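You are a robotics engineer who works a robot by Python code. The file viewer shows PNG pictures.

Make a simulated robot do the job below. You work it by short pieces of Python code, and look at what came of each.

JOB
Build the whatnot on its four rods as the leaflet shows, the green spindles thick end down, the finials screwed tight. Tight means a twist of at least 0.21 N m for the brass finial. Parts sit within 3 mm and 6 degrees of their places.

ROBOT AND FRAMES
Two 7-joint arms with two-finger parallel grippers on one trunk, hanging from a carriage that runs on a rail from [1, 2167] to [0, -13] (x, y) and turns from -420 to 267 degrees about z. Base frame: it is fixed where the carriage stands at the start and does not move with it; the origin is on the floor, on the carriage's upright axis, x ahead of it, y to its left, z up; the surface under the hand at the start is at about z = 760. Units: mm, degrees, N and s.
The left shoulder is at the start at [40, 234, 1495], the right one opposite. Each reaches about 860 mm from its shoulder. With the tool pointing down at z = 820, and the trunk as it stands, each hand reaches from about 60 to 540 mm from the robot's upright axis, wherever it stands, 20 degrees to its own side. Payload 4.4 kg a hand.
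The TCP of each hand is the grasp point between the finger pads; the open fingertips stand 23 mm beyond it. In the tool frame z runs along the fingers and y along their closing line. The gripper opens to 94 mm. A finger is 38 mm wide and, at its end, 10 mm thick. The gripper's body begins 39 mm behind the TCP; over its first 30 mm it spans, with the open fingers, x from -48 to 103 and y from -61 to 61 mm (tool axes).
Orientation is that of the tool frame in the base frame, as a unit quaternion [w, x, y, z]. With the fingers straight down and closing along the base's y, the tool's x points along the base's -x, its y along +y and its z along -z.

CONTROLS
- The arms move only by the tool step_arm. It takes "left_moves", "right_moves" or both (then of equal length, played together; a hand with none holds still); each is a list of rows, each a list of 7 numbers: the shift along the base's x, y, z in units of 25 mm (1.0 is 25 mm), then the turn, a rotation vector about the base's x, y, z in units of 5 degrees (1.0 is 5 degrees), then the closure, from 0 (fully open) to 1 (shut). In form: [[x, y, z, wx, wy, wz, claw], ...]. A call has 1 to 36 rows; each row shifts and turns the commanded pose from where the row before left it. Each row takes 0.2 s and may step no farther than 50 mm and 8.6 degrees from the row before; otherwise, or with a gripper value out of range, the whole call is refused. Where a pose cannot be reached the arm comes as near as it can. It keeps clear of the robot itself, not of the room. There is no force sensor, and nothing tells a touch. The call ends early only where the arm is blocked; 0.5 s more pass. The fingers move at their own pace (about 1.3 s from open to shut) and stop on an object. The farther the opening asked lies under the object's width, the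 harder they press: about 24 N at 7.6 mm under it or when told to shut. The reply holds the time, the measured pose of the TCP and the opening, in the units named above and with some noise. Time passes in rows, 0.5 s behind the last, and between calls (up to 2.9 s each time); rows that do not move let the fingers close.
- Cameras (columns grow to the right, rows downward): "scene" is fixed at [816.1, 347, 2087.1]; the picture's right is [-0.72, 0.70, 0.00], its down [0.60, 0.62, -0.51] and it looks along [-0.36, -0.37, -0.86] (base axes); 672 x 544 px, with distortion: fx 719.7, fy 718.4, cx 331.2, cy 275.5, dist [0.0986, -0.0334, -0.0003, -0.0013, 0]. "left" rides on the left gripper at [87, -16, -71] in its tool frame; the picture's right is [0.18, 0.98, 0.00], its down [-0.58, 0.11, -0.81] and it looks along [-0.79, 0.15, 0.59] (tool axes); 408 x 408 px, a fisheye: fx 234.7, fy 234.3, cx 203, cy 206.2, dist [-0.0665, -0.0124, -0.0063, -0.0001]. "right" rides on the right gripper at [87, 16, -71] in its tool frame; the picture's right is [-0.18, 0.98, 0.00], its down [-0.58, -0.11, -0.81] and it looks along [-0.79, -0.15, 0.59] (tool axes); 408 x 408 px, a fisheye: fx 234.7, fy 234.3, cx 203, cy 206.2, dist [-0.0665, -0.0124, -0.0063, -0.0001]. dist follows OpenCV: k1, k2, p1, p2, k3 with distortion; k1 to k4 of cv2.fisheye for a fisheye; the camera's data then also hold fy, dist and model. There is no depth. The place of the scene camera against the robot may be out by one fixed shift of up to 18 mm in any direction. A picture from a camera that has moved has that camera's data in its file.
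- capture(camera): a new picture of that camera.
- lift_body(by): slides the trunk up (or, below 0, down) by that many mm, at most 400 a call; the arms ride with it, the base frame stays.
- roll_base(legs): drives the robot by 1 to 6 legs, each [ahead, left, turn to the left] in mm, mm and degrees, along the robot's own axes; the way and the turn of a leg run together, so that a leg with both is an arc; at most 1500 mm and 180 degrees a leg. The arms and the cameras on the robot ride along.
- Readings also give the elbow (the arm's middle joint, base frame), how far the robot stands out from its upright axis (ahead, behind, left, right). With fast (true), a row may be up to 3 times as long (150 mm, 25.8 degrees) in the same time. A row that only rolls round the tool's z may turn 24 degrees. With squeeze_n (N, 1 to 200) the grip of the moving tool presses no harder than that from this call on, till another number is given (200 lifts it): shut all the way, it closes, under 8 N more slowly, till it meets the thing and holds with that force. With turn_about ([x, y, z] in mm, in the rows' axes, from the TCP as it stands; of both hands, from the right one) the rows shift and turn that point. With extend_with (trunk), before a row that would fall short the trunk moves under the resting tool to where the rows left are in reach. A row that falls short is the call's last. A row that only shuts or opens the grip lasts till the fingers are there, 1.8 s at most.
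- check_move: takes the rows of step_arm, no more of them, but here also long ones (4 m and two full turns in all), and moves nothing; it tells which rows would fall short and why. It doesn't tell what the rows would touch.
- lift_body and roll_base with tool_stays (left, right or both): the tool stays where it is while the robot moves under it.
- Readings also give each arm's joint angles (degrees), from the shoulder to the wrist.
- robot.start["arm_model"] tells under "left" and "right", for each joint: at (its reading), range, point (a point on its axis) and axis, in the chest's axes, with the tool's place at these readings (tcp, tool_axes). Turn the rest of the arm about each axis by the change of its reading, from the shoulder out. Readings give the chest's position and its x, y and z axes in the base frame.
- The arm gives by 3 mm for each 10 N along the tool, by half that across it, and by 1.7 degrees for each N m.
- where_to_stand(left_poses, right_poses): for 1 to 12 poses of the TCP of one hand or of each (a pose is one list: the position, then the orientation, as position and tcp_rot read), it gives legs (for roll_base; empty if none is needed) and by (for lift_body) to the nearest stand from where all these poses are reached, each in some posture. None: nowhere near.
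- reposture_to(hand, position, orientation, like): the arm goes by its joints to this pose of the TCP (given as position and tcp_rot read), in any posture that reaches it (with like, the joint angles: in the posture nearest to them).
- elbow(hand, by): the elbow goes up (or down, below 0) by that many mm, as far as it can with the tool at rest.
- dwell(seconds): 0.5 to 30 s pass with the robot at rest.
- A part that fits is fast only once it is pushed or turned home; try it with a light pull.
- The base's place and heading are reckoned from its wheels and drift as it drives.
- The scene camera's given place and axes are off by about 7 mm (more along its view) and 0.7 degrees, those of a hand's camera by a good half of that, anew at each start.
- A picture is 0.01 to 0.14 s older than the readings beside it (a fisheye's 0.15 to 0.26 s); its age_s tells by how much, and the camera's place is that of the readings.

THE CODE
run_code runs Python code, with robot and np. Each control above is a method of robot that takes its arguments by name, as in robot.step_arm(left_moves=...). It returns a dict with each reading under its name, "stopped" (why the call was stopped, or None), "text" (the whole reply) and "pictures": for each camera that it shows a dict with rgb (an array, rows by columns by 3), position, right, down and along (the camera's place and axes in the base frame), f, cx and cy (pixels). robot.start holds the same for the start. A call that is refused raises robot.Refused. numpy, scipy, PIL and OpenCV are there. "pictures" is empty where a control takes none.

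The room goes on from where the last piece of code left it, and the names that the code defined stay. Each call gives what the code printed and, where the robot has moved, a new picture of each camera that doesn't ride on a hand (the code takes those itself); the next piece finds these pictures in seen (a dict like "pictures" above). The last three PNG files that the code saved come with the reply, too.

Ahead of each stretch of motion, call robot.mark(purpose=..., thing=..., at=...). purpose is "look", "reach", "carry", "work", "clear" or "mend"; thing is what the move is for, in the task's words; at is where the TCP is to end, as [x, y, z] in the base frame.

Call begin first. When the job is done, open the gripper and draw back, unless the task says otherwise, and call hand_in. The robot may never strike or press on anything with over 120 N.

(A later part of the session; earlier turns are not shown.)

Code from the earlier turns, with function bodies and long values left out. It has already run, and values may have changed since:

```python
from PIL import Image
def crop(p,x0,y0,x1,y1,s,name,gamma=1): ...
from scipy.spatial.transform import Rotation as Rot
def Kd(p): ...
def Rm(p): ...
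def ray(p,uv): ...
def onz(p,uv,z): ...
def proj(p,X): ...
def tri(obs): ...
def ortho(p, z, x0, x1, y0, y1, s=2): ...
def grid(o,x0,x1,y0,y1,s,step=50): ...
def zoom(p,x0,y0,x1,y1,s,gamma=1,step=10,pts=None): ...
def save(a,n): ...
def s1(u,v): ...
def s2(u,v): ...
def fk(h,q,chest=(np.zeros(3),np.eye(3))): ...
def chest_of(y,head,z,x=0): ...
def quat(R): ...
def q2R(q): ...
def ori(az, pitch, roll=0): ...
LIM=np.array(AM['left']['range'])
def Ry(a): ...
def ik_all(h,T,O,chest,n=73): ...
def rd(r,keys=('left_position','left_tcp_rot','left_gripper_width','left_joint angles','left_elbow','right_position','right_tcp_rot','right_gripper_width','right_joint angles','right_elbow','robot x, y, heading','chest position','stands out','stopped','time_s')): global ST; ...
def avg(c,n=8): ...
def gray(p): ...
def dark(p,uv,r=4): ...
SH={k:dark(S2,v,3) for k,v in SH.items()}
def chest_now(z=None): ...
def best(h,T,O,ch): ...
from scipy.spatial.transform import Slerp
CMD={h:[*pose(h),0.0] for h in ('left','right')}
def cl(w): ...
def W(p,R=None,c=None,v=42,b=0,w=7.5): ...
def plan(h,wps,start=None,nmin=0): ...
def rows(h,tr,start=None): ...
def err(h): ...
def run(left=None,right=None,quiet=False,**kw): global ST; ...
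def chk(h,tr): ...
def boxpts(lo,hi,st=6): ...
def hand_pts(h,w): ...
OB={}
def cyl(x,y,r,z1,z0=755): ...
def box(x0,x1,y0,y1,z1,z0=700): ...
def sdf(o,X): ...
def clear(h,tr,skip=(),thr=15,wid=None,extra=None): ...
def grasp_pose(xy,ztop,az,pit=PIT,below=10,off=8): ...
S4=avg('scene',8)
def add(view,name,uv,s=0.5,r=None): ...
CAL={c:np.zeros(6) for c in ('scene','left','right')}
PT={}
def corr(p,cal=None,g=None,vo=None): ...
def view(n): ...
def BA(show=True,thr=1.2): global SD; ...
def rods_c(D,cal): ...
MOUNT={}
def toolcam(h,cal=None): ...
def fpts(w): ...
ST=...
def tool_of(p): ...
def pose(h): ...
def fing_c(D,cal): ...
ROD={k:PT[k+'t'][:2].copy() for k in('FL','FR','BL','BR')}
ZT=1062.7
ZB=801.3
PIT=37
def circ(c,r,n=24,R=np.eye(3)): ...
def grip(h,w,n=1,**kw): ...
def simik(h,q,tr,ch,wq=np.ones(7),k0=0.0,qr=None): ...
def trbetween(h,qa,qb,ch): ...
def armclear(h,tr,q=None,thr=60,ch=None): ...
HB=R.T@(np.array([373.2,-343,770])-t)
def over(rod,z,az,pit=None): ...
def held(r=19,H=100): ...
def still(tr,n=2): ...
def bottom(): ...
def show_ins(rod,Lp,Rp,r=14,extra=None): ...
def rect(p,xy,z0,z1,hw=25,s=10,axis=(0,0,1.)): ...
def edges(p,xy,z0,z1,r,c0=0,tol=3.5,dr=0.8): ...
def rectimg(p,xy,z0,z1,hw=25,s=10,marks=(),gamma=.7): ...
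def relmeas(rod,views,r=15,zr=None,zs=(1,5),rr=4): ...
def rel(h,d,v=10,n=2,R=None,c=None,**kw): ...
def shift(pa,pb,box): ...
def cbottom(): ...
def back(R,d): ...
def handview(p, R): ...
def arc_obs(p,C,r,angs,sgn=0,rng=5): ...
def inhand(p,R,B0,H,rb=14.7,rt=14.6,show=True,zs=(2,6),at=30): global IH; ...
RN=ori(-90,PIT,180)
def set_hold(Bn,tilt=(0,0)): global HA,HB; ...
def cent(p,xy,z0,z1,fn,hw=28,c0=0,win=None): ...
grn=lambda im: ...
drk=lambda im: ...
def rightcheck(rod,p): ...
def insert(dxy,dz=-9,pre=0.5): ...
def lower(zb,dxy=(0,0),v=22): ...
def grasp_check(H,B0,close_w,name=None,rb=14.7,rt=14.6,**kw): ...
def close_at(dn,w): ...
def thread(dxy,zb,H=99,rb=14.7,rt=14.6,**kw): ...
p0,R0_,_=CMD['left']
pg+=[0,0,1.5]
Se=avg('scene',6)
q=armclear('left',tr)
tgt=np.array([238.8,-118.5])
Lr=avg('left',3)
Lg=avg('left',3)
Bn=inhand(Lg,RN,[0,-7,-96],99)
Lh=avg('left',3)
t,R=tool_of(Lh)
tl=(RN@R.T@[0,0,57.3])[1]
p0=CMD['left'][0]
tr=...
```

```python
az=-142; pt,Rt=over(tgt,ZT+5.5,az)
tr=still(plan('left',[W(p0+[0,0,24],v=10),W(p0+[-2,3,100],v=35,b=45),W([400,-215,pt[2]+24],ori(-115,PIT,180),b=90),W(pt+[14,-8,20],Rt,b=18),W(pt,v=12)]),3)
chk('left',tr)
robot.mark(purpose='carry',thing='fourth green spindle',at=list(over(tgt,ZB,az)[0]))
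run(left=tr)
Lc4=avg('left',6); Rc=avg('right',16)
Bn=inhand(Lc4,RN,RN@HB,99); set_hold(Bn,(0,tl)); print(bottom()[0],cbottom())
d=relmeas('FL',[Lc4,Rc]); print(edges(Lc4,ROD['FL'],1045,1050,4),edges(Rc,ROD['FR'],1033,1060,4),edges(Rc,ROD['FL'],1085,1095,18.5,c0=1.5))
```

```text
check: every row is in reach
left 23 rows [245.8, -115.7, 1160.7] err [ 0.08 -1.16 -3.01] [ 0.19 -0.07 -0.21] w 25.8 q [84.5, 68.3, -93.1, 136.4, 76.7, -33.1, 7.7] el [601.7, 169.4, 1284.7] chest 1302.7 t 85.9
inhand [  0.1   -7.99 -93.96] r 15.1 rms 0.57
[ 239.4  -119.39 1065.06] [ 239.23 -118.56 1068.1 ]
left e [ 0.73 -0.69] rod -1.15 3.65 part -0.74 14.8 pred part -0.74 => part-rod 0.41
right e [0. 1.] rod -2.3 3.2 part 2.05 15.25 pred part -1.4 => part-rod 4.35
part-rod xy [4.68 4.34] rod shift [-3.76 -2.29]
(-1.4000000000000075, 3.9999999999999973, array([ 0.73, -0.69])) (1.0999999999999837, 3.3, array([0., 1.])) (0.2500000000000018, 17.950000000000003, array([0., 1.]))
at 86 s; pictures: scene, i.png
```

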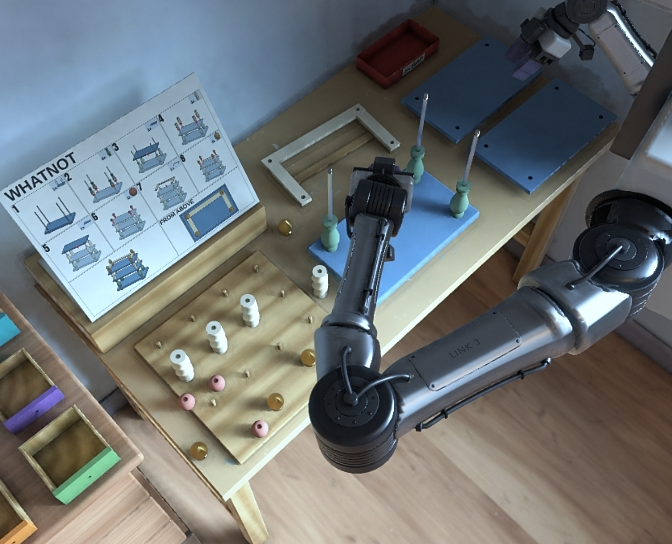

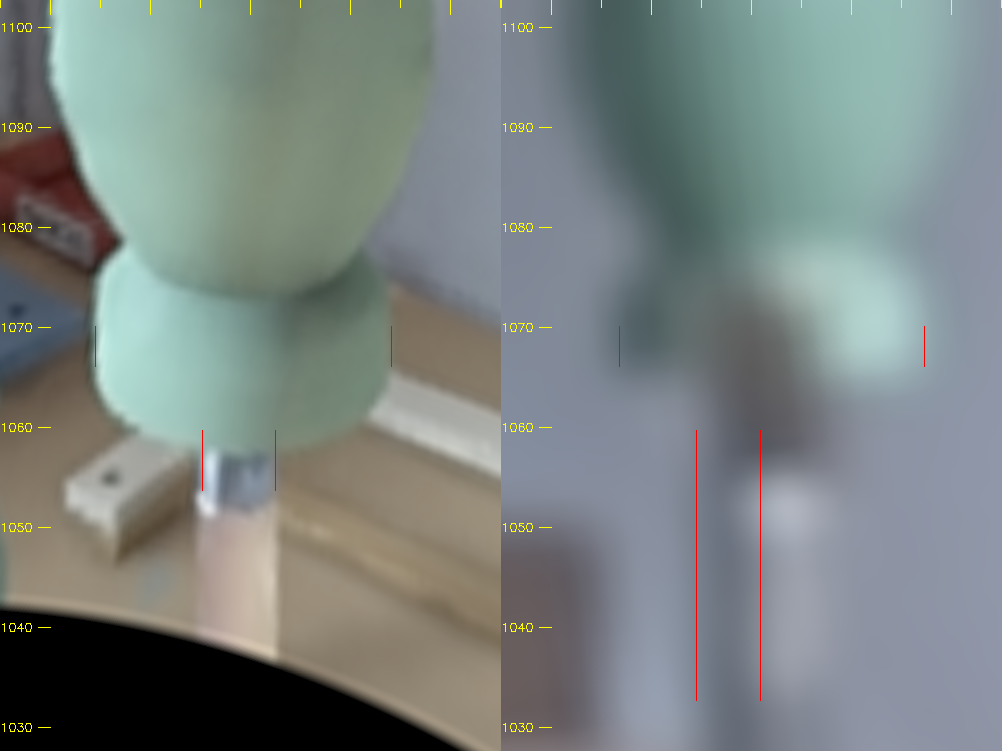

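```python
ok=thread([-0.05,0.85],ZB+2.5)
OB['gFL']=cyl(*ROD['FL'],19,901)
Se=avg('scene',6); print(shift(S4,Se,(418,88,434,104)),shift(S4,Se,(470,124,486,140)))
```

```text
left 6 rows [245.7, -114.3, 1150.4] err [-0.45 -1.67 -1.45] [ 0.17  0.05 -0.16] w 25.8 q [83.3, 68.2, -93.5, 136.3, 75.0, -32.3, 8.0] el [601.6, 169.0, 1279.2] chest 1302.7 t 87.6
inhand [  0.05  -7.99 -93.96] r 15.1 rms 0.5
bottom [ 238.64 -119.08 1057.64] [ 239.18 -117.71 1059.1 ] slip [-0.05 -0.    0.  ]
left 16 rows [246.2, -114.3, 896.2] err [ 0.62 -1.83 -0.52] [ 0.15  0.05 -0.11] w 25.8 q [50.9, 56.6, -97.4, 112.1, 43.2, -10.7, 9.7] el [561.6, 151.0, 1159.5] chest 1305.4 t 91.0
[ 239.71 -119.28  803.28]
inhand [ -0.22  -6.14 -94.21] r 14.7 rms 1.2
base shift (array([0.05, 0.33], dtype=float32), 0.62)
(array([0.02, 0.02], dtype=float32), 1.0) (array([0.03, 0.01], dtype=float32), 1.0)
at 91 s; pictures: scene, i.png
```

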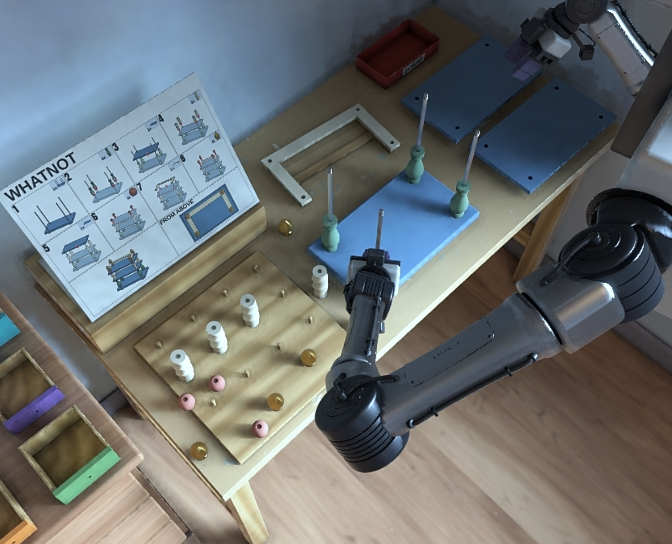

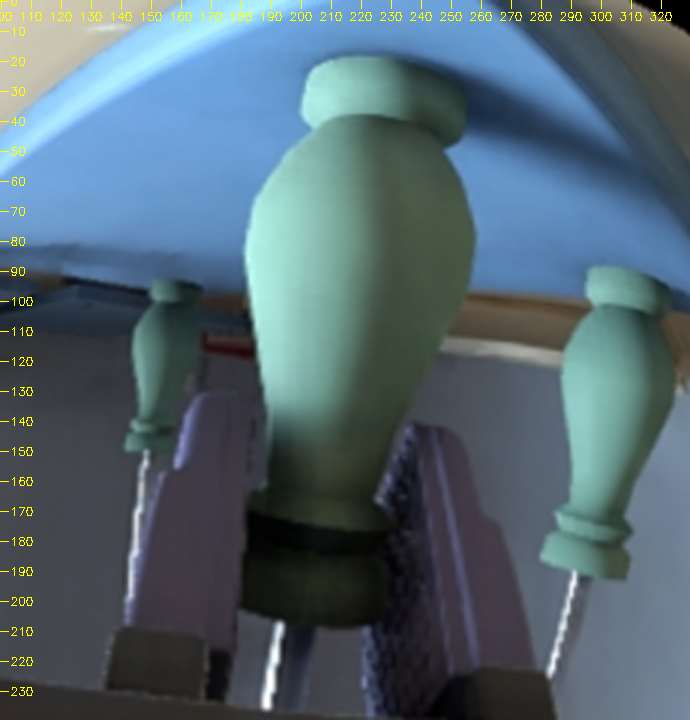

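```python
def hole_c(D,cal):
    r=[]
    for s in ('sF','sB'):
        a=D[s+'_fl']-D[s+'_fr'];b=D[s+'_bl']-D[s+'_br'];c=D[s+'_fl']-D[s+'_bl']
        r+=list((a-b)/0.2)+[a@c/260/0.2,(np.linalg.norm(a)-260)/.2,(np.linalg.norm(c)-130)/.2,a[2]/.2,c[2]/.2]
    r+=[(D['sF_fl'][2]-D['sB_fl'][2])/.2,(np.linalg.norm(D['FLt']-D['FRt'])-260)/.2,(np.linalg.norm(D['FLt']-D['BLt'])-130)/.2]
    r+=list((D['BRt'][:2]-[-21,-248.3])/1.)+list((D['BLt'][:2]-[238.8,-248.3])/1.)+list((D['FRt'][:2]-[-21.3,-118.7])/1.)+list((D['FLt'][:2]-[239,-118.6])/1.)
    return np.array(r)
for k in SH:
    if k not in PT: PT[k]=onz(view('S2'),SH[k],795)
EXTRA=[rods_c,fing_c,hole_c]; CAL0={k:v.copy() for k,v in CAL.items()}; PT0={k:v.copy() for k,v in PT.items()}
BA(show=False)
for k in PT:
    if k[0] in 'sFB' or k[:2]=='ga': print(k,PT[k],SD.get(k))
zs=PT['sF_fl'][2]
b=(-560,-130,-480,10)
Image.fromarray(grid(255*(np.clip(ortho(corr(avg('scene',10)),zs,*b,3),0,255)/255)**.6,*b,3,step=20)).save('top.png')
```

```text
cost 58.5 n 369 186
scene [  0.94  -3.71 -12.03  -0.44  -0.     0.17] +- [3.16 3.12 2.69 0.12 0.12 0.1 ]
left [-0.92  0.76 -0.58  0.05  0.34 -0.46] +- [0.43 0.41 0.43 0.15 0.16 0.11]
right [1.41 2.93 7.23 0.01 0.14 0.28] +- [0.44 0.44 0.61 0.11 0.13 0.11]
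{'A': array([-1.65, -2.35, -0.02])}
R0 [('b3', (2.5, -0.0))]
FLb [ 239.89 -118.4   800.98] [0.81 0.82 1.17]
BLt [ 239.62 -248.37 1062.45] [0.52 0.56 0.94]
BLb [ 239.82 -248.42  800.98] [0.79 0.78 1.16]
BRb [ -20.26 -248.19  801.01] [0.77 0.74 1.15]
BRt [ -20.37 -248.2  1062.55] [0.53 0.51 0.89]
FLt [ 239.69 -118.39 1062.46] [0.51 0.56 0.94]
FRb [ -20.16 -118.27  801.  ] [0.79 0.75 1.15]
FRt [ -20.3  -118.24 1062.44] [0.52 0.52 0.9 ]
ga_bl [ 172.55 -517.63  792.48] [0.99 0.89 0.97]
ga_br [ -85.06 -487.77  792.46] [0.96 0.9  0.97]
ga_fl [ 188.46 -388.64  792.49] [0.76 0.85 0.95]
ga_fr [ -69.78 -358.7   792.5 ] [0.74 0.86 0.96]
sB_bl [-210.77 -409.54  795.23] [0.83 0.99 1.22]
sB_fl [-209.86 -279.55  795.23] [0.76 0.97 1.22]
sB_br [-470.76 -407.69  795.23] [0.88 1.38 1.24]
sB_fr [-469.84 -277.71  795.22] [0.79 1.36 1.23]
sF_bl [-214.98 -196.5   795.23] [1.01 1.11 1.25]
sF_fl [-213.08  -66.54  795.22] [1.05 1.1  1.24]
sF_br [-474.93 -192.72  795.2 ] [1.03 1.46 1.29]
sF_fr [-473.03  -62.77  795.2 ] [1.06 1.45 1.26]
at 91 s; pictures: top.png
```

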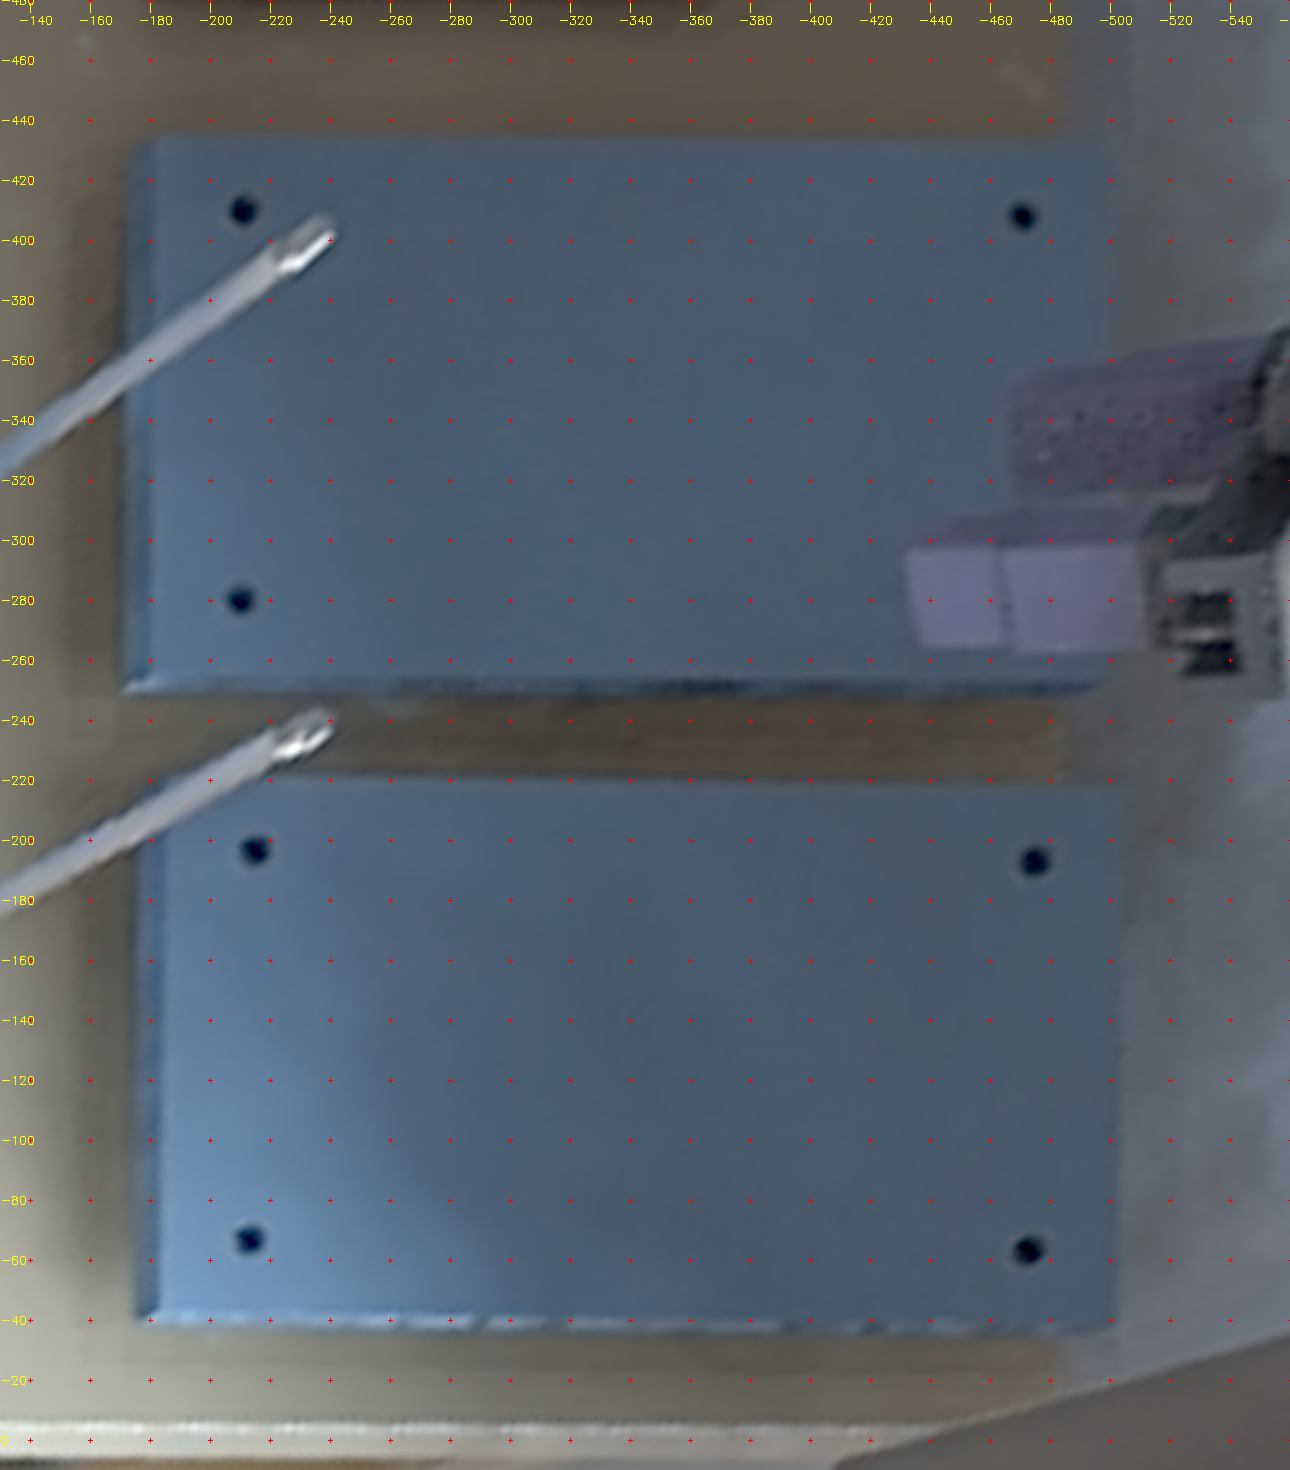

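```python
for k in ROD: ROD[k]=PT[k+'t'][:2].copy(); OB[k]=cyl(*ROD[k],4,ZT); OB['g'+k]=cyl(*ROD[k],19,901)
OB['wall']=box(-900,-535,-900,900,2500); OB['table']=box(-520,735,-640,-12,760)
OB['sF']=box(-504,-182,-221,-38,795.3,785); OB['sB']=box(-501,-180,-434,-253,795.3,785)
def shelf_pose(s):
    c=np.mean([PT[s+k] for k in('_fl','_fr','_bl','_br')],0); a=PT[s+'_fl']-PT[s+'_fr']+PT[s+'_bl']-PT[s+'_br']; return c,np.degrees(np.arctan2(a[1],a[0]))
cF,yF=shelf_pose('sF'); print(cF,yF)
def Rz(a): return Rot.from_euler('z',a,degrees=True).as_matrix()
gF=cF+Rz(yF)@[0,68,0]; gF[2]=813
for roll in (90,-90):
    Rg=ori(-90+yF,9,roll); print(roll,Rg[:,0]); preR=gF+[0,78,3]
    Rmid=Slerp([0,1],Rot.from_matrix([CMD['right'][1],Rg]))(.6).as_matrix()
    trR=plan('right',[W([-305,-5,950],Rmid,cl(55),b=80),W(preR+[0,12,25],Rg,cl(68),b=20),W(preR,v=20)])
    q=armclear('right',trR); clear('right',trR,thr=30)
    t2=plan('right',[W(gF),W(gF+[0,5,130],ori(-90+yF,0,roll)),W([-250,-40,1085],b=60),W([110,-115,1085],ori(-90,0,roll)),W([110,-115,906])],start=trR[-1]); armclear('right',t2,q)
p0,R0_,_=CMD['left']; st=(p0,R0_,cl(56))
Ro=ori(-176,8,180); po=np.array([415,-168,985])-Ro@MOUNT['left'][0]; print(po)
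trL=plan('left',[W(p0+back(R0_,50)+[0,0,16],v=25,b=20),W([345,-120,1000],ori(-160,20,180),b=50),W(po,Ro)],start=st); armclear('left',trL); clear('left',[st]+trL,thr=25)
cam=dict(Lc4); cam['position']=po+Ro@MOUNT['left'][0]; cam['right'],cam['down'],cam['along']=MOUNT['left'][1]@Ro.T
print(proj(corr(cam),[[*ROD[k],ZT] for k in ROD]))
```

```text
[-344.   -129.63  795.21] -0.8320814116838661
90 [-1.    0.01  0.  ]
arm: {('wall', 'elb'): (59, 1)} margins [  6.  28. 123.  -3. 109.  17.  84.] end q [-52.   6.  13. 105.  15.  26. -88.] elbow [-323.  424. 1054.]
clear: {('table', 'fing'): (15.2, 13)}
arm: {} margins [ 13. -29. 117.  -9. 143.  87.  47.] end q [ -29.  -45.   -5.   92.  -14.   28. -118.] elbow [  18.  320. 1060.]
-90 [ 1.   -0.01  0.  ]
arm: {} margins [ 32.  -8.  85.   7.  59.  16. 145.] end q [-26. -29.  62. 104. 105. -55. -21.] elbow [-94. 329. 992.]
clear: {('table', 'fing'): (15.2, 20)}
arm: {} margins [-45. -92.  86.  -9.  61.  35.  93.] end q [-111. -111.  -31.   92.   82.  -80.  -79.] elbow [ 143.  107. 1226.]
[ 333.76 -190.02 1060.95]
arm: {} margins [ 65.  62. -13.  28. 109.  43. 138.] end q [ 103.   39. -156.   86.   36.   72.   34.] elbow [ 520.   17. 1344.]
clear: {('FL', 'fing'): (23.0, 0), ('gFL', 'fing'): (8.0, 0), ('FL', 'rail'): (23.8, 0), ('FL', 'box'): (13.6, 0)}
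[[106.73 111.41]
 [146.28  59.92]
 [258.11 127.5 ]
 [215.98  67.51]]
at 91 s; pictures: none, as the robot has not moved
```

```python
def sols(h,T,R,ch=None,mm=4,n=25):
    r=ik_all(h,T,R,ch or chest_now(),n)
    if r is None: print('  none'); return
    for q,e,m in zip(*r):
        if m>mm: print('   ',np.round(q).astype(int),np.round(e).astype(int),int(m))
for roll in (90,-90):
    for nm,T,pit in [('pre',preR,9),('gB',[-340,-276,813],9),('top',[110,-115,1075],0),('bot',[110,-115,906],0)]:
        print(roll,nm); sols('right',T,ori(-90,pit,roll))
```

```text
90 pre
    [   8   61 -106  104  -73 -101   51] [-522   80 1098] 13
    [-15  61 -76 104 -82 -89  48] [-536  145 1103] 26
    [-34  56 -50 104 -90 -76  47] [-534  212 1104] 31
    [-46  47 -30 104 -99 -64  48] [-515  276 1101] 20
    [ -52   37  -16  104 -109  -52   52] [-481  332 1093] 14
    [ -54   26   -5  104 -122  -40   60] [-434  378 1082] 12
    [ -54   15    5  104 -142  -31   74] [-377  410 1068] 12
    [-48  -6  25 104 155 -28 126] [-250  423 1035] 8
    [-42 -15  37 104 131 -36 145] [-188  404 1018] 7
    [   8   61 -106  104  107  101 -129] [-522   80 1098] 13
    [ -15   61  -76  104   98   89 -132] [-536  145 1103] 26
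    [ -34   56  -50  104   90   76 -133] [-534  212 1104] 31
    [ -46   47  -30  104   81   64 -132] [-515  276 1101] 20
    [ -52   37  -16  104   71   52 -128] [-481  332 1093] 14
    [ -54   26   -5  104   58   40 -120] [-434  378 1082] 12
    [ -54   15    5  104   38   31 -106] [-377  410 1068] 12
    [-52   5  15 104   8  26 -82] [-314  425 1052] 14
    [-48  -6  25 104 -25  28 -54] [-250  423 1035] 17
    [-42 -15  37 104 -49  36 -35] [-188  404 1018] 7
    [165 119 104 104 -82 -89  48] [-536  145 1103] 5
    [146 124 130 104 -90 -76  47] [-534  212 1104] 16
    [ 165  119  104  104   98   89 -132] [-536  145 1103] 5
    [ 146  124  130  104   90   76 -133] [-534  212 1104] 16
90 gB
    [  56   51 -135   85  -44  -81   66] [-448  -88 1146] 11
    [  43   56 -113   85  -52  -73   59] [-476  -44 1127] 34
    [ 26  58 -87  85 -60 -64  52] [-492    3 1102] 51
    [  9  55 -61  85 -68 -54  47] [-493   51 1074] 58
    [ -3  49 -40  85 -75 -44  42] [-481   96 1044] 58
    [-10  41 -24  85 -83 -33  39] [-455  135 1014] 56
    [-13  32 -10  85 -93 -22  39] [-418  165  986] 52
    [ -14   22    2   85 -111  -12   46] [-371  185  962] 45
    [ 48 -15 121  85  42 -82 145] [ -92  -78 1049] 7
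    [ 56 -10 135  85  33 -88 136] [-118 -117 1079] 12
    [  56   51 -135   85  136   81 -114] [-448  -88 1146] 11
    [  43   56 -113   85  128   73 -121] [-476  -44 1127] 34
    [  26   58  -87   85  120   64 -128] [-492    3 1102] 44
    [   9   55  -61   85  112   54 -133] [-493   51 1074] 38
    [  -3   49  -40   85  105   44 -138] [-481   96 1044] 34
    [ -10   41  -24   85   97   33 -141] [-455  135 1014] 31
    [ -13   32  -10   85   87   22 -141] [-418  165  986] 30
    [ -14   22    2   85   69   12 -134] [-371  185  962] 38
    [-12  13  13  85 -10   5 -65] [-319  193  944] 36
    [ -9   4  24  85 -73  13 -12] [-265  188  933] 27
    [ -5  -4  36  85 -89  24  -6] [-212  171  930] 18
    [  2 -11  49  85 -98  35  -8] [-165  143  934] 11
    [  10  -17   62   85 -106   45  -11] [-125  106  947] 6
    [  48  -15  121   85 -138   82  -35] [ -92  -78 1049] 7
    [  56  -10  135   85 -147   88  -44] [-118 -117 1079] 12
90 top
    [  31    7  -84  117  -62 -107  -21] [-194  -33  987] 8
    [ 20   5 -73 117 -70 -94 -27] [-194   33  954] 20
    [  8   0 -64 117 -76 -82 -31] [-181  102  937] 23
    [ -2  -6 -55 117 -82 -68 -33] [-158  172  935] 17
    [-11 -13 -48 117 -88 -55 -35] [-125  236  949] 9
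    [ 31   7 -84 117 118 107 159] [-194  -33  987] 8
    [ 20   5 -73 117 110  94 153] [-194   33  954] 18
    [  8   0 -64 117 104  82 149] [-181  102  937] 22
    [ -2  -6 -55 117  98  68 147] [-158  172  935] 17
    [-11 -13 -48 117  92  55 145] [-125  236  949] 9
90 bot
    [  28    8  -95   92  -60 -103    7] [-204  -13  974] 11
    [ 18   8 -82  92 -71 -93   3] [-214   41  950] 22
    [  8   5 -70  92 -80 -82   0] [-211   99  935] 28
    [ -1   1 -58  92 -90 -70  -1] [-197  157  930] 23
    [  -9   -5  -47   92 -100  -59    0] [-171  211  936] 17
    [ -16  -13  -37   92 -112  -48    4] [-137  257  951] 10
-90 pre
    [   8   61 -106  104  -73 -101 -129] [-522   80 1098] 13
    [ -15   61  -76  104  -82  -89 -132] [-536  145 1103] 26
    [ -34   56  -50  104  -90  -76 -133] [-534  212 1104] 31
    [ -46   47  -30  104  -99  -64 -132] [-515  276 1101] 20
    [ -52   37  -16  104 -109  -52 -128] [-481  332 1093] 14
    [ -54   26   -5  104 -122  -40 -120] [-434  378 1082] 12
    [ -54   15    5  104 -142  -31 -106] [-377  410 1068] 12
    [-48  -6  25 104 155 -28 -54] [-250  423 1035] 8
    [-42 -15  37 104 131 -36 -35] [-188  404 1018] 7
    [   8   61 -106  104  107  101   51] [-522   80 1098] 13
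    [-15  61 -76 104  98  89  48] [-536  145 1103] 26
    [-34  56 -50 104  90  76  47] [-534  212 1104] 31
    [-46  47 -30 104  81  64  48] [-515  276 1101] 20
    [-52  37 -16 104  71  52  52] [-481  332 1093] 14
    [-54  26  -5 104  58  40  60] [-434  378 1082] 12
    [-54  15   5 104  38  31  74] [-377  410 1068] 12
    [-52   5  15 104   8  26  98] [-314  425 1052] 14
    [-48  -6  25 104 -25  28 126] [-250  423 1035] 17
    [-42 -15  37 104 -49  36 145] [-188  404 1018] 7
    [ 165  119  104  104  -82  -89 -132] [-536  145 1103] 5
    [ 146  124  130  104  -90  -76 -133] [-534  212 1104] 16
    [165 119 104 104  98  89  48] [-536  145 1103] 5
    [146 124 130 104  90  76  47] [-534  212 1104] 16
-90 gB
    [  56   51 -135   85  -44  -81 -114] [-448  -88 1146] 11
    [  43   56 -113   85  -52  -73 -121] [-476  -44 1127] 34
    [  26   58  -87   85  -60  -64 -128] [-492    3 1102] 44
    [   9   55  -61   85  -68  -54 -133] [-493   51 1074] 38
    [  -3   49  -40   85  -75  -44 -138] [-481   96 1044] 34
    [ -10   41  -24   85  -83  -33 -141] [-455  135 1014] 31
    [ -13   32  -10   85  -93  -22 -141] [-418  165  986] 30
    [ -14   22    2   85 -111  -12 -134] [-371  185  962] 38
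    [ -9   4  24  85 107 -13 -12] [-265  188  933] 27
    [ -5  -4  36  85  91 -24  -6] [-212  171  930] 18
    [  2 -11  49  85  82 -35  -8] [-165  143  934] 11
    [ 10 -17  62  85  74 -45 -11] [-125  106  947] 6
    [ 48 -15 121  85  42 -82 -35] [ -92  -78 1049] 7
    [ 56 -10 135  85  33 -88 -44] [-118 -117 1079] 12
    [  56   51 -135   85  136   81   66] [-448  -88 1146] 11
    [  43   56 -113   85  128   73   59] [-476  -44 1127] 34
    [ 26  58 -87  85 120  64  52] [-492    3 1102] 44
    [  9  55 -61  85 112  54  47] [-493   51 1074] 52
    [ -3  49 -40  85 105  44  42] [-481   96 1044] 58
    [-10  41 -24  85  97  33  39] [-455  135 1014] 56
    [-13  32 -10  85  87  22  39] [-418  165  986] 52
    [-14  22   2  85  69  12  46] [-371  185  962] 45
    [-12  13  13  85 -10   5 115] [-319  193  944] 36
    [  48  -15  121   85 -138   82  145] [ -92  -78 1049] 7
    [  56  -10  135   85 -147   88  136] [-118 -117 1079] 12
-90 top
    [  31    7  -84  117  -62 -107  159] [-194  -33  987] 8
    [ 20   5 -73 117 -70 -94 153] [-194   33  954] 18
    [  8   0 -64 117 -76 -82 149] [-181  102  937] 22
    [ -2  -6 -55 117 -82 -68 147] [-158  172  935] 17
    [-11 -13 -48 117 -88 -55 145] [-125  236  949] 9
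    [ 31   7 -84 117 118 107 -21] [-194  -33  987] 8
    [ 20   5 -73 117 110  94 -27] [-194   33  954] 20
    [  8   0 -64 117 104  82 -31] [-181  102  937] 23
    [ -2  -6 -55 117  98  68 -33] [-158  172  935] 17
    [-11 -13 -48 117  92  55 -35] [-125  236  949] 9
-90 bot
    [ 28   8 -95  92 120 103   7] [-204  -13  974] 11
    [ 18   8 -82  92 109  93   3] [-214   41  950] 22
    [  8   5 -70  92 100  82   0] [-211   99  935] 28
    [ -1   1 -58  92  90  70  -1] [-197  157  930] 23
    [ -9  -5 -47  92  80  59   0] [-171  211  936] 17
    [-16 -13 -37  92  68  48   4] [-137  257  951] 10
at 91 s; pictures: none, as the robot has not moved
```

```python
def jpath(h,qs,c1=None,n=12,start=None,v=42):
    st=start or CMD[h]; ch=chest_now(); qs=np.array(qs,float); u=np.linspace(0,len(qs)-1,n+1)[1:]
    from scipy.interpolate import PchipInterpolator
    f=PchipInterpolator(np.arange(len(qs)),qs); w=[]
    for i,x in enumerate(u):
        T,O=fk(h,f(x),ch)[:2]; U,_,Vt=np.linalg.svd(O); w.append(W(T,U@Vt,None if c1 is None else st[2]+(c1-st[2])*(i+1)/n,v=v,b=15))
    return w
def nearest(h,T,R,like):
    Q,E,m=ik_all(h,T,R,chest_now(),181); i=np.argmin(((Q-like)**2).sum(1)+1e5*(m<0)); return Q[i]
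Rg=ori(-90+yF,9,-90); qn=ST['right_joint angles']
hi=preR+[0,10,45]
for like in ([-54,15,5,104,38,31,74],[-54,26,-5,104,58,40,60]):
    qg=nearest('right',hi,Rg,like); w=jpath('right',[qn,qg],cl(68)); w[-1]=W(hi,Rg,cl(68),b=20)
    print(np.round(qg)); print(np.round([x['p'] for x in w]).T)
    trR=plan('right',w+[W(preR,v=20)]); q=armclear('right',trR,thr=100); clear('right',trR,thr=30)
    Rl=ori(-90,0,-90)
    t2=plan('right',[W(gF),W(gF+[3,-5,50],b=30),W([-320,-215,1010],Rl,b=80),W([-270,-240,1092],b=50),W([-40,-190,1092],b=80),W([110,-115,1085])],start=trR[-1]); q=armclear('right',t2,q,thr=100)
    t3=plan('right',[W([110,-115,906])],start=t2[-1]); q=armclear('right',t3,q,thr=100)
print('left'); sols('left',po,Ro,mm=10)
```

```text
[-60.  14.   9. 114.  40.  27.  71.]
[[-237. -234. -235. -240. -247. -258. -270. -284. -299. -315. -329. -343.]
 [-192. -193. -190. -183. -172. -157. -137. -113.  -84.  -51.  -14.   26.]
 [1015.  992.  968.  946.  925.  905.  889.  875.  865.  859.  857.  861.]]
arm: {('wall', 'elb'): (74, 0), ('wall', 'up'): (89, 0)} margins [ 36.  -7.  87.  12.  58.  16. 147.] end q [-27. -28.  60. 104. 106. -54. -21.] elbow [-98. 335. 993.]
clear: {('sF', 'fing'): (14.4, 16), ('table', 'fing'): (15.2, 21)}
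arm: {('FR', 'fore'): (55, 15)} margins [ 25. -32.  88.   6.  60.  63. 137.] end q [-41. -46. -32. 118.  39.  11.  -3.] elbow [  25.  362. 1100.]
arm: {} margins [ 27. -21. 117.  28. 121.  81. 154.] end q [-23. -25. -24.  92.  43.  34.  18.] elbow [-74. 304. 989.]
[-60.  25.   0. 114.  60.  37.  56.]
[[-232. -225. -221. -221. -226. -234. -246. -261. -279. -299. -321. -343.]
 [-190. -190. -186. -179. -168. -153. -135. -112.  -84.  -52.  -15.   26.]
 [1017.  995.  974.  953.  934.  916.  899.  884.  873.  864.  860.  861.]]
arm: {('wall', 'elb'): (75, 0), ('wall', 'up'): (90, 0)} margins [ 36.  -7.  86.  12.  58.  16. 147.] end q [-27. -29.  61. 104. 106. -55. -21.] elbow [-97. 333. 993.]
clear: {('sF', 'fing'): (18.5, 16), ('table', 'fing'): (15.2, 21)}
arm: {('FR', 'fore'): (55, 15)} margins [ 25. -33.  88.   6.  60.  62. 137.] end q [-41. -46. -32. 118.  41.  11.  -4.] elbow [  24.  362. 1099.]
arm: {} margins [ 28. -20. 117.  28. 120.  81. 155.] end q [-23. -25. -24.  92.  44.  34.  17.] elbow [-77. 303. 987.]
left
    [ 24  25  -4  86 110 -99 -72] [ 423  131 1006] 16
    [ 26  34 -16  86 120 -89 -77] [ 470  144 1034] 26
    [ 31  43 -31  86 131 -80 -83] [ 510  148 1073] 33
    [ 40  50 -49  86 143 -72 -91] [ 542  143 1119] 20
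    [ 24  25  -4  86 -70  99 108] [ 423  131 1006] 16
    [ 26  34 -16  86 -60  89 103] [ 470  144 1034] 26
    [ 31  43 -31  86 -49  80  97] [ 510  148 1073] 35
    [ 40  50 -49  86 -37  72  89] [ 542  143 1119] 42
    [ 53  55 -71  86 -23  67  79] [ 562  129 1169] 47
    [ 70  56 -97  86  -8  64  67] [ 570  108 1220] 50
    [  85   53 -121   86    8   64   55] [ 565   81 1269] 26
at 91 s; pictures: none, as the robot has not moved
```

```python
hi=preR+[0,5,50]; sth=(hi,Rg,cl(68))
for like in ([-56,2,18,110,0,26,105],[-54,15,5,104,38,31,74],[-54,26,-5,104,58,40,60]):
    qg=nearest('right',hi,Rg,like); print(np.round(qg),np.round(fk('right',qg,chest_now())[2][3]))
    t1=plan('right',[W(preR,v=20),W(gF)],start=sth); q=armclear('right',t1,list(qg),thr=100)
    t2=plan('right',[W(gF+[3,-5,50],b=30),W([-320,-215,1010],Rl,b=80),W([-270,-240,1092],b=50),W([-40,-190,1092],b=80),W([110,-115,1085])],start=t1[-1]); q=armclear('right',t2,q,thr=100)
    t3=plan('right',[W([110,-115,906])],start=t2[-1]); q=armclear('right',t3,q,thr=100)
print(ST['left_joint angles'])
for via in ([W([345,-120,1000],ori(-160,20,180),b=50)],[W([345,-110,960],ori(-172,37,180),b=50)],[W([330,-100,1020],ori(-145,8,180),b=50)],[W([330,-100,1040],ori(-150,37,180),b=50),W([345,-150,1060],ori(-175,30,180),b=50)]):
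    trL=plan('left',[W(p0+back(R0_,50)+[0,0,16],v=25,b=20)]+via+[W(po,Ro)],start=st); armclear('left',trL)
```

```text
[-57.   1.  18. 115.   3.  21. 104.] [-301.  449. 1074.]
arm: {('table', 'fore'): (93, 5)} margins [ 10.  24. 129.  31. 161.  90.  68.] end q [-42.   5.  17. 103.   2.  17. 103.] elbow [-307.  376. 1007.]
arm: {('FR', 'fore'): (56, 13)} margins [ 12. -36. 117.   6. 109.  80.  68.] end q [-54. -59. -30. 118. -55.  14.  84.] elbow [  75.  359. 1178.]
arm: {} margins [ 14. -36. 120.  28. 110.  80.  86.] end q [-29. -56.   8.  92. -45.  35.  84.] elbow [  66.  303. 1105.]
[-60.  14.   9. 115.  41.  26.  70.] [-373.  435. 1095.]
arm: {('wall', 'elb'): (89, 2), ('table', 'fore'): (93, 5)} margins [  7.  37. 139.  31. 122.  84. 100.] end q [-44.  15.   8. 103.  42.  22.  70.] elbow [-367.  366. 1025.]
arm: {('FR', 'fore'): (56, 13)} margins [ 20. -29. 116.   6. 119.  78. 104.] end q [-46. -52. -31. 118.  -8.   9.  41.] elbow [  48.  364. 1134.]
arm: {} margins [ 22. -28. 119.  28. 157.  88. 121.] end q [-29. -40.  -9.  92.  -1.  27.  51.] elbow [  -1.  322. 1044.]
[-60.  25.   1. 115.  61.  36.  55.] [-432.  406. 1111.]
arm: {('wall', 'fore'): (61, 0), ('wall', 'elb'): (33, 0), ('wall', 'up'): (48, 0), ('table', 'fore'): (93, 5)} margins [  7.  48. 144.  31. 101.  76. 113.] end q [-45.  25.  -1. 103.  63.  31.  55.] elbow [-417.  344. 1041.]
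arm: {('wall', 'fore'): (79, 0), ('wall', 'elb'): (51, 0), ('wall', 'up'): (66, 0), ('FR', 'fore'): (56, 13)} margins [ 19. -27. 112.   6.  85.  73. 120.] end q [-44. -50. -31. 118.  12.   9.  22.] elbow [  39.  364. 1121.]
arm: {} margins [ 24. -25. 119.  28. 145.  87. 136.] end q [-27. -34. -15.  92.  19.  28.  36.] elbow [ -31.  319. 1020.]
[50.9, 56.6, -97.4, 112.1, 43.2, -10.7, 9.7]
arm: {} margins [ 65.  62. -13.  28. 109.  43. 138.] end q [ 103.   39. -156.   86.   36.   72.   34.] elbow [ 520.   17. 1344.]
arm: {} margins [ 63.  58. -24.  28. 104.  40. 142.] end q [ 105.   35. -162.   86.   42.   75.   30.] elbow [ 505.    2. 1356.]
arm: {} margins [ 75.  70.   9.  27. 113.  49. 127.] end q [  95.   47. -138.   86.   21.   66.   45.] elbow [ 551.   54. 1306.]
arm: {} margins [ 48.  56. -28.  23. 103.  39. 142.] end q [ 105.   34. -163.   86.   43.   76.   30.] elbow [ 503.    0. 1357.]
at 91 s; pictures: none, as the robot has not moved
```

```python
def simik(h,q,tr,ch,mg=2.0):
    q=np.array(q,float); out=[]
    for p,R,c in tr:
        for it in range(6):
            T,O,pts,ax=fk(h,q,ch); J=np.vstack([np.cross(ax,T-pts).T/300,ax.T])
            e=np.r_[(p-T)/300,Rot.from_matrix(R@O.T).as_rotvec()]; wi=np.ones(7); fix=np.zeros(7)
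            for k in range(3):
                Ji=(wi[:,None]*J.T)@np.linalg.inv((J*wi)@J.T+1e-5*np.eye(6)); dq=fix+Ji@(e-J@fix); qn=q+np.degrees(dq)
                bad=((qn<LIM[:,0]+mg)|(qn>LIM[:,1]-mg))&(wi>0)
                if not bad.any(): break
                wi[bad]=0; fix[bad]=np.radians(np.clip(qn,LIM[:,0]+mg,LIM[:,1]-mg)-q)[bad]
            q=qn
        T,O,pts,ax=fk(h,q,ch)
        if np.linalg.norm(T-p)>2: print('  short',len(out),np.round(T-p))
        out.append((q.copy(),pts))
    return out
def jcheck(h,qa,qb,c,thr=30):
    tr=[];ch=chest_now();el=[]
    for t in np.linspace(0,1,15):
        q=np.array(qa)*(1-t)+np.array(qb)*t; T,O,pts,_=fk(h,q,ch); U,_,Vt=np.linalg.svd(O); tr.append((T,U@Vt,c)); el.append(pts[3])
    print('jpath',np.round([a[0] for a in tr[::2]]).astype(int).tolist(),'elbow x',np.round(np.min(el,0)),np.round(np.max(el,0))); clear(h,tr,thr=thr)
trL=plan('left',[W(p0+back(R0_,50)+[0,0,16],v=25,b=20),W(p0+back(R0_,95)+[15,-20,60])],start=st); qL=armclear('left',trL); clear('left',[st]+trL,thr=20)
for like in ([28,38,-22,86,124,-85,-80],[28,38,-22,86,-55,85,100]):
    qo=nearest('left',po,Ro,like); print(np.round(qo)); jcheck('left',qL,qo,cl(56))
    pw,Rw=grasp_pose(OB['w1'][1:3],850,-120,37,9,9)
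    t=plan('left',[W(pw+[30,30,70],Rw),W(pw)],start=(po,Ro,0)); armclear('left',t,list(qo))
qg=nearest('right',hi,Rg,[-58,10,11,115,30,24,80]); print(np.round(qg)); jcheck('right',ST['right_joint angles'],qg,cl(38))
q=armclear('right',t1,list(qg)); q=armclear('right',t2,q); q=armclear('right',t3,q)
```

```text
arm: {} margins [ 79.  80.   7.  25. 108. 105. 162.] end q [  91.   67. -140.  119.   56.    5.    4.] elbow [ 602.  171. 1284.]
clear: {('gFL', 'fing'): (8.0, 0), ('FL', 'box'): (13.6, 0)}
[ 27.  38. -22.  86. 124. -85. -79.]
jpath [[335, -74, 958], [327, -132, 957], [311, -177, 964], [292, -207, 977], [278, -222, 997], [276, -225, 1020], [293, -215, 1044], [334, -190, 1061]] elbow x [ 487.  104. 1049.] [ 602.  171. 1284.]
clear: {('BL', 'fing'): (15.8, 10)}
arm: {} margins [ 72.  60. 115.  36.  42.  33.  94.] end q [  9.  37. -32.  95.  56. -33. -25.] elbow [ 461.  233. 1004.]
[ 27.  38. -22.  86. -56.  85. 101.]
jpath [[335, -74, 958], [290, -138, 1012], [249, -172, 1067], [225, -185, 1111], [222, -189, 1134], [240, -194, 1134], [278, -197, 1109], [334, -190, 1061]] elbow x [ 487.  104. 1049.] [ 602.  171. 1284.]
clear: {('FL', 'fing'): (0.9, 3), ('FL', 'rail'): (11.3, 5), ('BL', 'fing'): (23.0, 4), ('FL', 'palm'): (23.3, 5)}
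arm: {} margins [ 72.  60. 115.  36.  40.  33.  12.] end q [   9.   37.  -32.   95. -124.   33.  155.] elbow [ 461.  233. 1004.]
[-59.   9.  13. 115.  29.  23.  81.]
jpath [[-243, -188, 1040], [-239, -194, 998], [-245, -190, 958], [-261, -174, 921], [-282, -143, 891], [-305, -100, 870], [-326, -44, 861], [-343, 21, 866]] elbow x [-400.  114.  971.] [-347.  443. 1087.]
clear: {('sF', 'fing'): (29.0, 12)}
arm: {} margins [  8.  32. 135.  31. 135.  87.  91.] end q [-43.  11.  11. 103.  29.  19.  80.] elbow [-345.  372. 1018.]
arm: {('FR', 'fore'): (56, 13)} margins [ 21.   2. 104.   6.  72.  72.  29.] end q [-19. -21. -43. 118. -92. -43. 143.] elbow [-88. 282. 974.]
  short 4 [-65.  25. -63.]
  short 5 [-152.   99. -148.]
arm: {} margins [31.  4. 75. 28. 53. 31.  2.] end q [ -35.   -7.  -21.   94. -111.  -35.  170.] elbow [-201.  359.  984.]
at 91 s; pictures: none, as the robot has not moved
```

```python
Rg=ori(-90+yF,9,90); Rl=ori(-90,0,90)
Rmid=Slerp([0,1],Rot.from_matrix([CMD['right'][1],Rg]))
for via in ([-290,-110,905],[-300,-60,900],[-270,-130,930]):
  for f in (.5,.75):
    trR=plan('right',[W(via,Rmid(f).as_matrix(),cl(55),b=80),W(preR+[0,5,35],Rg,cl(68),b=25),W(preR,v=20)])
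    print(via,f,len(trR)); q=armclear('right',trR); clear('right',trR,thr=30)
t1=plan('right',[W(gF)],start=trR[-1]); q=armclear('right',t1,q)
t2=plan('right',[W(gF+[3,-5,50],b=30),W([-320,-215,1010],Rl,b=80),W([-270,-240,1092],b=50),W([-40,-190,1092],b=80),W([110,-115,1085])],start=t1[-1]); q=armclear('right',t2,q)
t3=plan('right',[W([110,-115,906])],start=t2[-1]); q=armclear('right',t3,q)
print('left'); Q,E,m=ik_all('left',p0,R0_,chest_now(),181); i=np.argmin(np.abs(E[:,2]-1030)+1e3*(m<0)+1e3*(Q[:,5]>0)+1e3*(E[:,0]<300)); print(Q[i],E[i])
trL=plan('left',[W(p0+back(R0_,50)+[0,0,16],v=25,b=20),W([345,-120,1000],ori(-160,20,180),b=50),W(po,Ro)],start=st); q=armclear('left',trL,list(Q[i]))
t=plan('left',[W(pw+[30,30,70],Rw),W(pw)],start=(po,Ro,0)); armclear('left',t,q)
```

```text
[-290, -110, 905] 0.5 14
arm: {} margins [ 11.  26. 129.   7. 109.  18.  91.] end q [-52.   3.  16. 105.   7.  26. -81.] elbow [-307.  426. 1050.]
clear: {('sF', 'fing'): (25.7, 9), ('table', 'fing'): (15.2, 13)}
[-290, -110, 905] 0.75 15
arm: {} margins [ 12.  23. 128.   6. 109.  17.  99.] end q [-51.   0.  19. 105.  -3.  26. -73.] elbow [-288.  427. 1045.]
clear: {('sF', 'fing'): (26.8, 11), ('table', 'fing'): (15.2, 14)}
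[-300, -60, 900] 0.5 14
arm: {} margins [ 10.  28. 127.   5. 109.  18.  86.] end q [-52.   5.  14. 105.  13.  26. -86.] elbow [-319.  425. 1053.]
clear: {('table', 'fing'): (15.2, 13)}
[-300, -60, 900] 0.75 14
arm: {} margins [ 11.  25. 129.   3. 109.  17.  95.] end q [-51.   2.  17. 105.   2.  26. -77.] elbow [-299.  426. 1048.]
clear: {('table', 'fing'): (15.2, 13)}
[-270, -130, 930] 0.5 14
arm: {} margins [ 11.  24. 129.   6. 109.  17.  97.] end q [-51.   1.  18. 105.  -0.  26. -75.] elbow [-294.  427. 1047.]
clear: {('sF', 'fing'): (29.5, 9), ('table', 'fing'): (15.2, 13)}
[-270, -130, 930] 0.75 16
arm: {} margins [ 13.  21. 126.   5. 109.  17. 105.] end q [-50.  -2.  21. 105. -10.  26. -67.] elbow [-275.  426. 1042.]
clear: {('sF', 'fing'): (29.7, 12), ('table', 'fing'): (15.2, 15)}
arm: {} margins [ 18.  22. 126.  40. 154.  91. 105.] end q [-41.   2.  20. 103. -10.  18. -66.] elbow [-290.  376. 1003.]
arm: {('FR', 'fore'): (56, 13)} margins [ 23.   2. 104.   6.  72.  72.  97.] end q [-19. -21. -43. 118. -92. -43. -37.] elbow [-88. 282. 974.]
arm: {} margins [ 47.   4. 105.  28.  57.  63. 139.] end q [ -13.  -10.  -41.   92. -107.  -52.    2.] elbow [-151.  240.  944.]
left
[  7.12  44.66 -37.99 112.62  65.92 -40.25 -34.78] [ 494.58  256.91 1030.72]
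arm: {} margins [ 70.  66. 110.  28.  33.  35.  89.] end q [ 31.  43. -31.  86. 131. -80. -83.] elbow [ 510.  148. 1072.]
arm: {} margins [ 81.  67. 100.  36.  35.  39.  90.] end q [ 17.  44. -47.  95.  53. -25. -12.] elbow [ 498.  213. 1039.]
at 91 s; pictures: none, as the robot has not moved
```

```python
robot.mark(purpose='clear',thing='fourth green spindle',at=list(po))
grip('left',56)
r=robot.elbow(hand='left',by=-125); rd(r,('left_position','left_joint angles','left_elbow','stopped')); print(err('left'))
trL=plan('left',[W(p0+back(R0_,50)+[0,0,16],v=25,b=20),W([345,-120,1000],ori(-160,20,180),b=50),W(po,Ro,cl(66))]); armclear('left',trL); chk('left',trL)
trR=plan('right',[W([-290,-110,905],Rmid(.5).as_matrix(),cl(55),b=80),W(preR+[0,5,35],Rg,cl(68),b=25),W(preR,v=20)]); chk('right',trR)
robot.mark(purpose='reach',thing='first shelf',at=list(gF))
run(left=trL,right=still(trR,3))
R6=avg('right',10); L6=avg('left',8); S6=avg('scene',8)
save(zoom(R6,0,0,408,260,3,.7,step=20),'r.png'); save(zoom(L6,0,0,408,260,3,.7,step=20,pts=proj(corr(L6),[[*ROD[k],ZT] for k in ROD])),'l.png')
```

```text
left 1 rows [246.0, -114.2, 896.1] err [ 0.5  -1.82 -0.63] [ 0.15  0.04 -0.12] w 55.4 q [50.8, 56.6, -97.3, 112.1, 43.2, -10.7, 9.7] el [561.6, 151.0, 1159.5] chest 1305.4 t 92.0
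left_position=[246.7, -114.2, 896.0]; left_joint angles=[6.5, 44.0, -36.9, 112.0, 66.7, -41.2, -36.2]; left_elbow=[491.3, 257.1, 1027.4]; stopped=None
(array([ 0.39, -1.64, -0.83]), array([ 0.32, -0.08, -0.16]))
arm: {} margins [ 69.  65. 111.  28.  34.  35.  89.] end q [ 30.  42. -30.  86. 130. -80. -83.] elbow [ 508.  148. 1070.]
check: every row is in reach
check: every row is in reach
left 17 rows [334.7, -189.8, 1058.9] err [ 0.08 -0.21 -2.41] [0.19 0.25 0.11] w 66.0 q [29.1, 40.5, -26.9, 85.4, 128.2, -82.0, -81.5] el [499.0, 145.8, 1060.3] chest 1305.2 t 97.7
right 17 rows [-344.7, 14.6, 816.8] err [0.03 0.28 1.08] [-0.09  0.   -0.1 ] w 67.7 q [-50.8, 1.1, 18.1, 104.5, -0.4, 25.6, -74.8] el [-293.9, 425.0, 1042.8] chest 1305.2 t 97.7
at 98 s; pictures: scene, r.png, l.png
```

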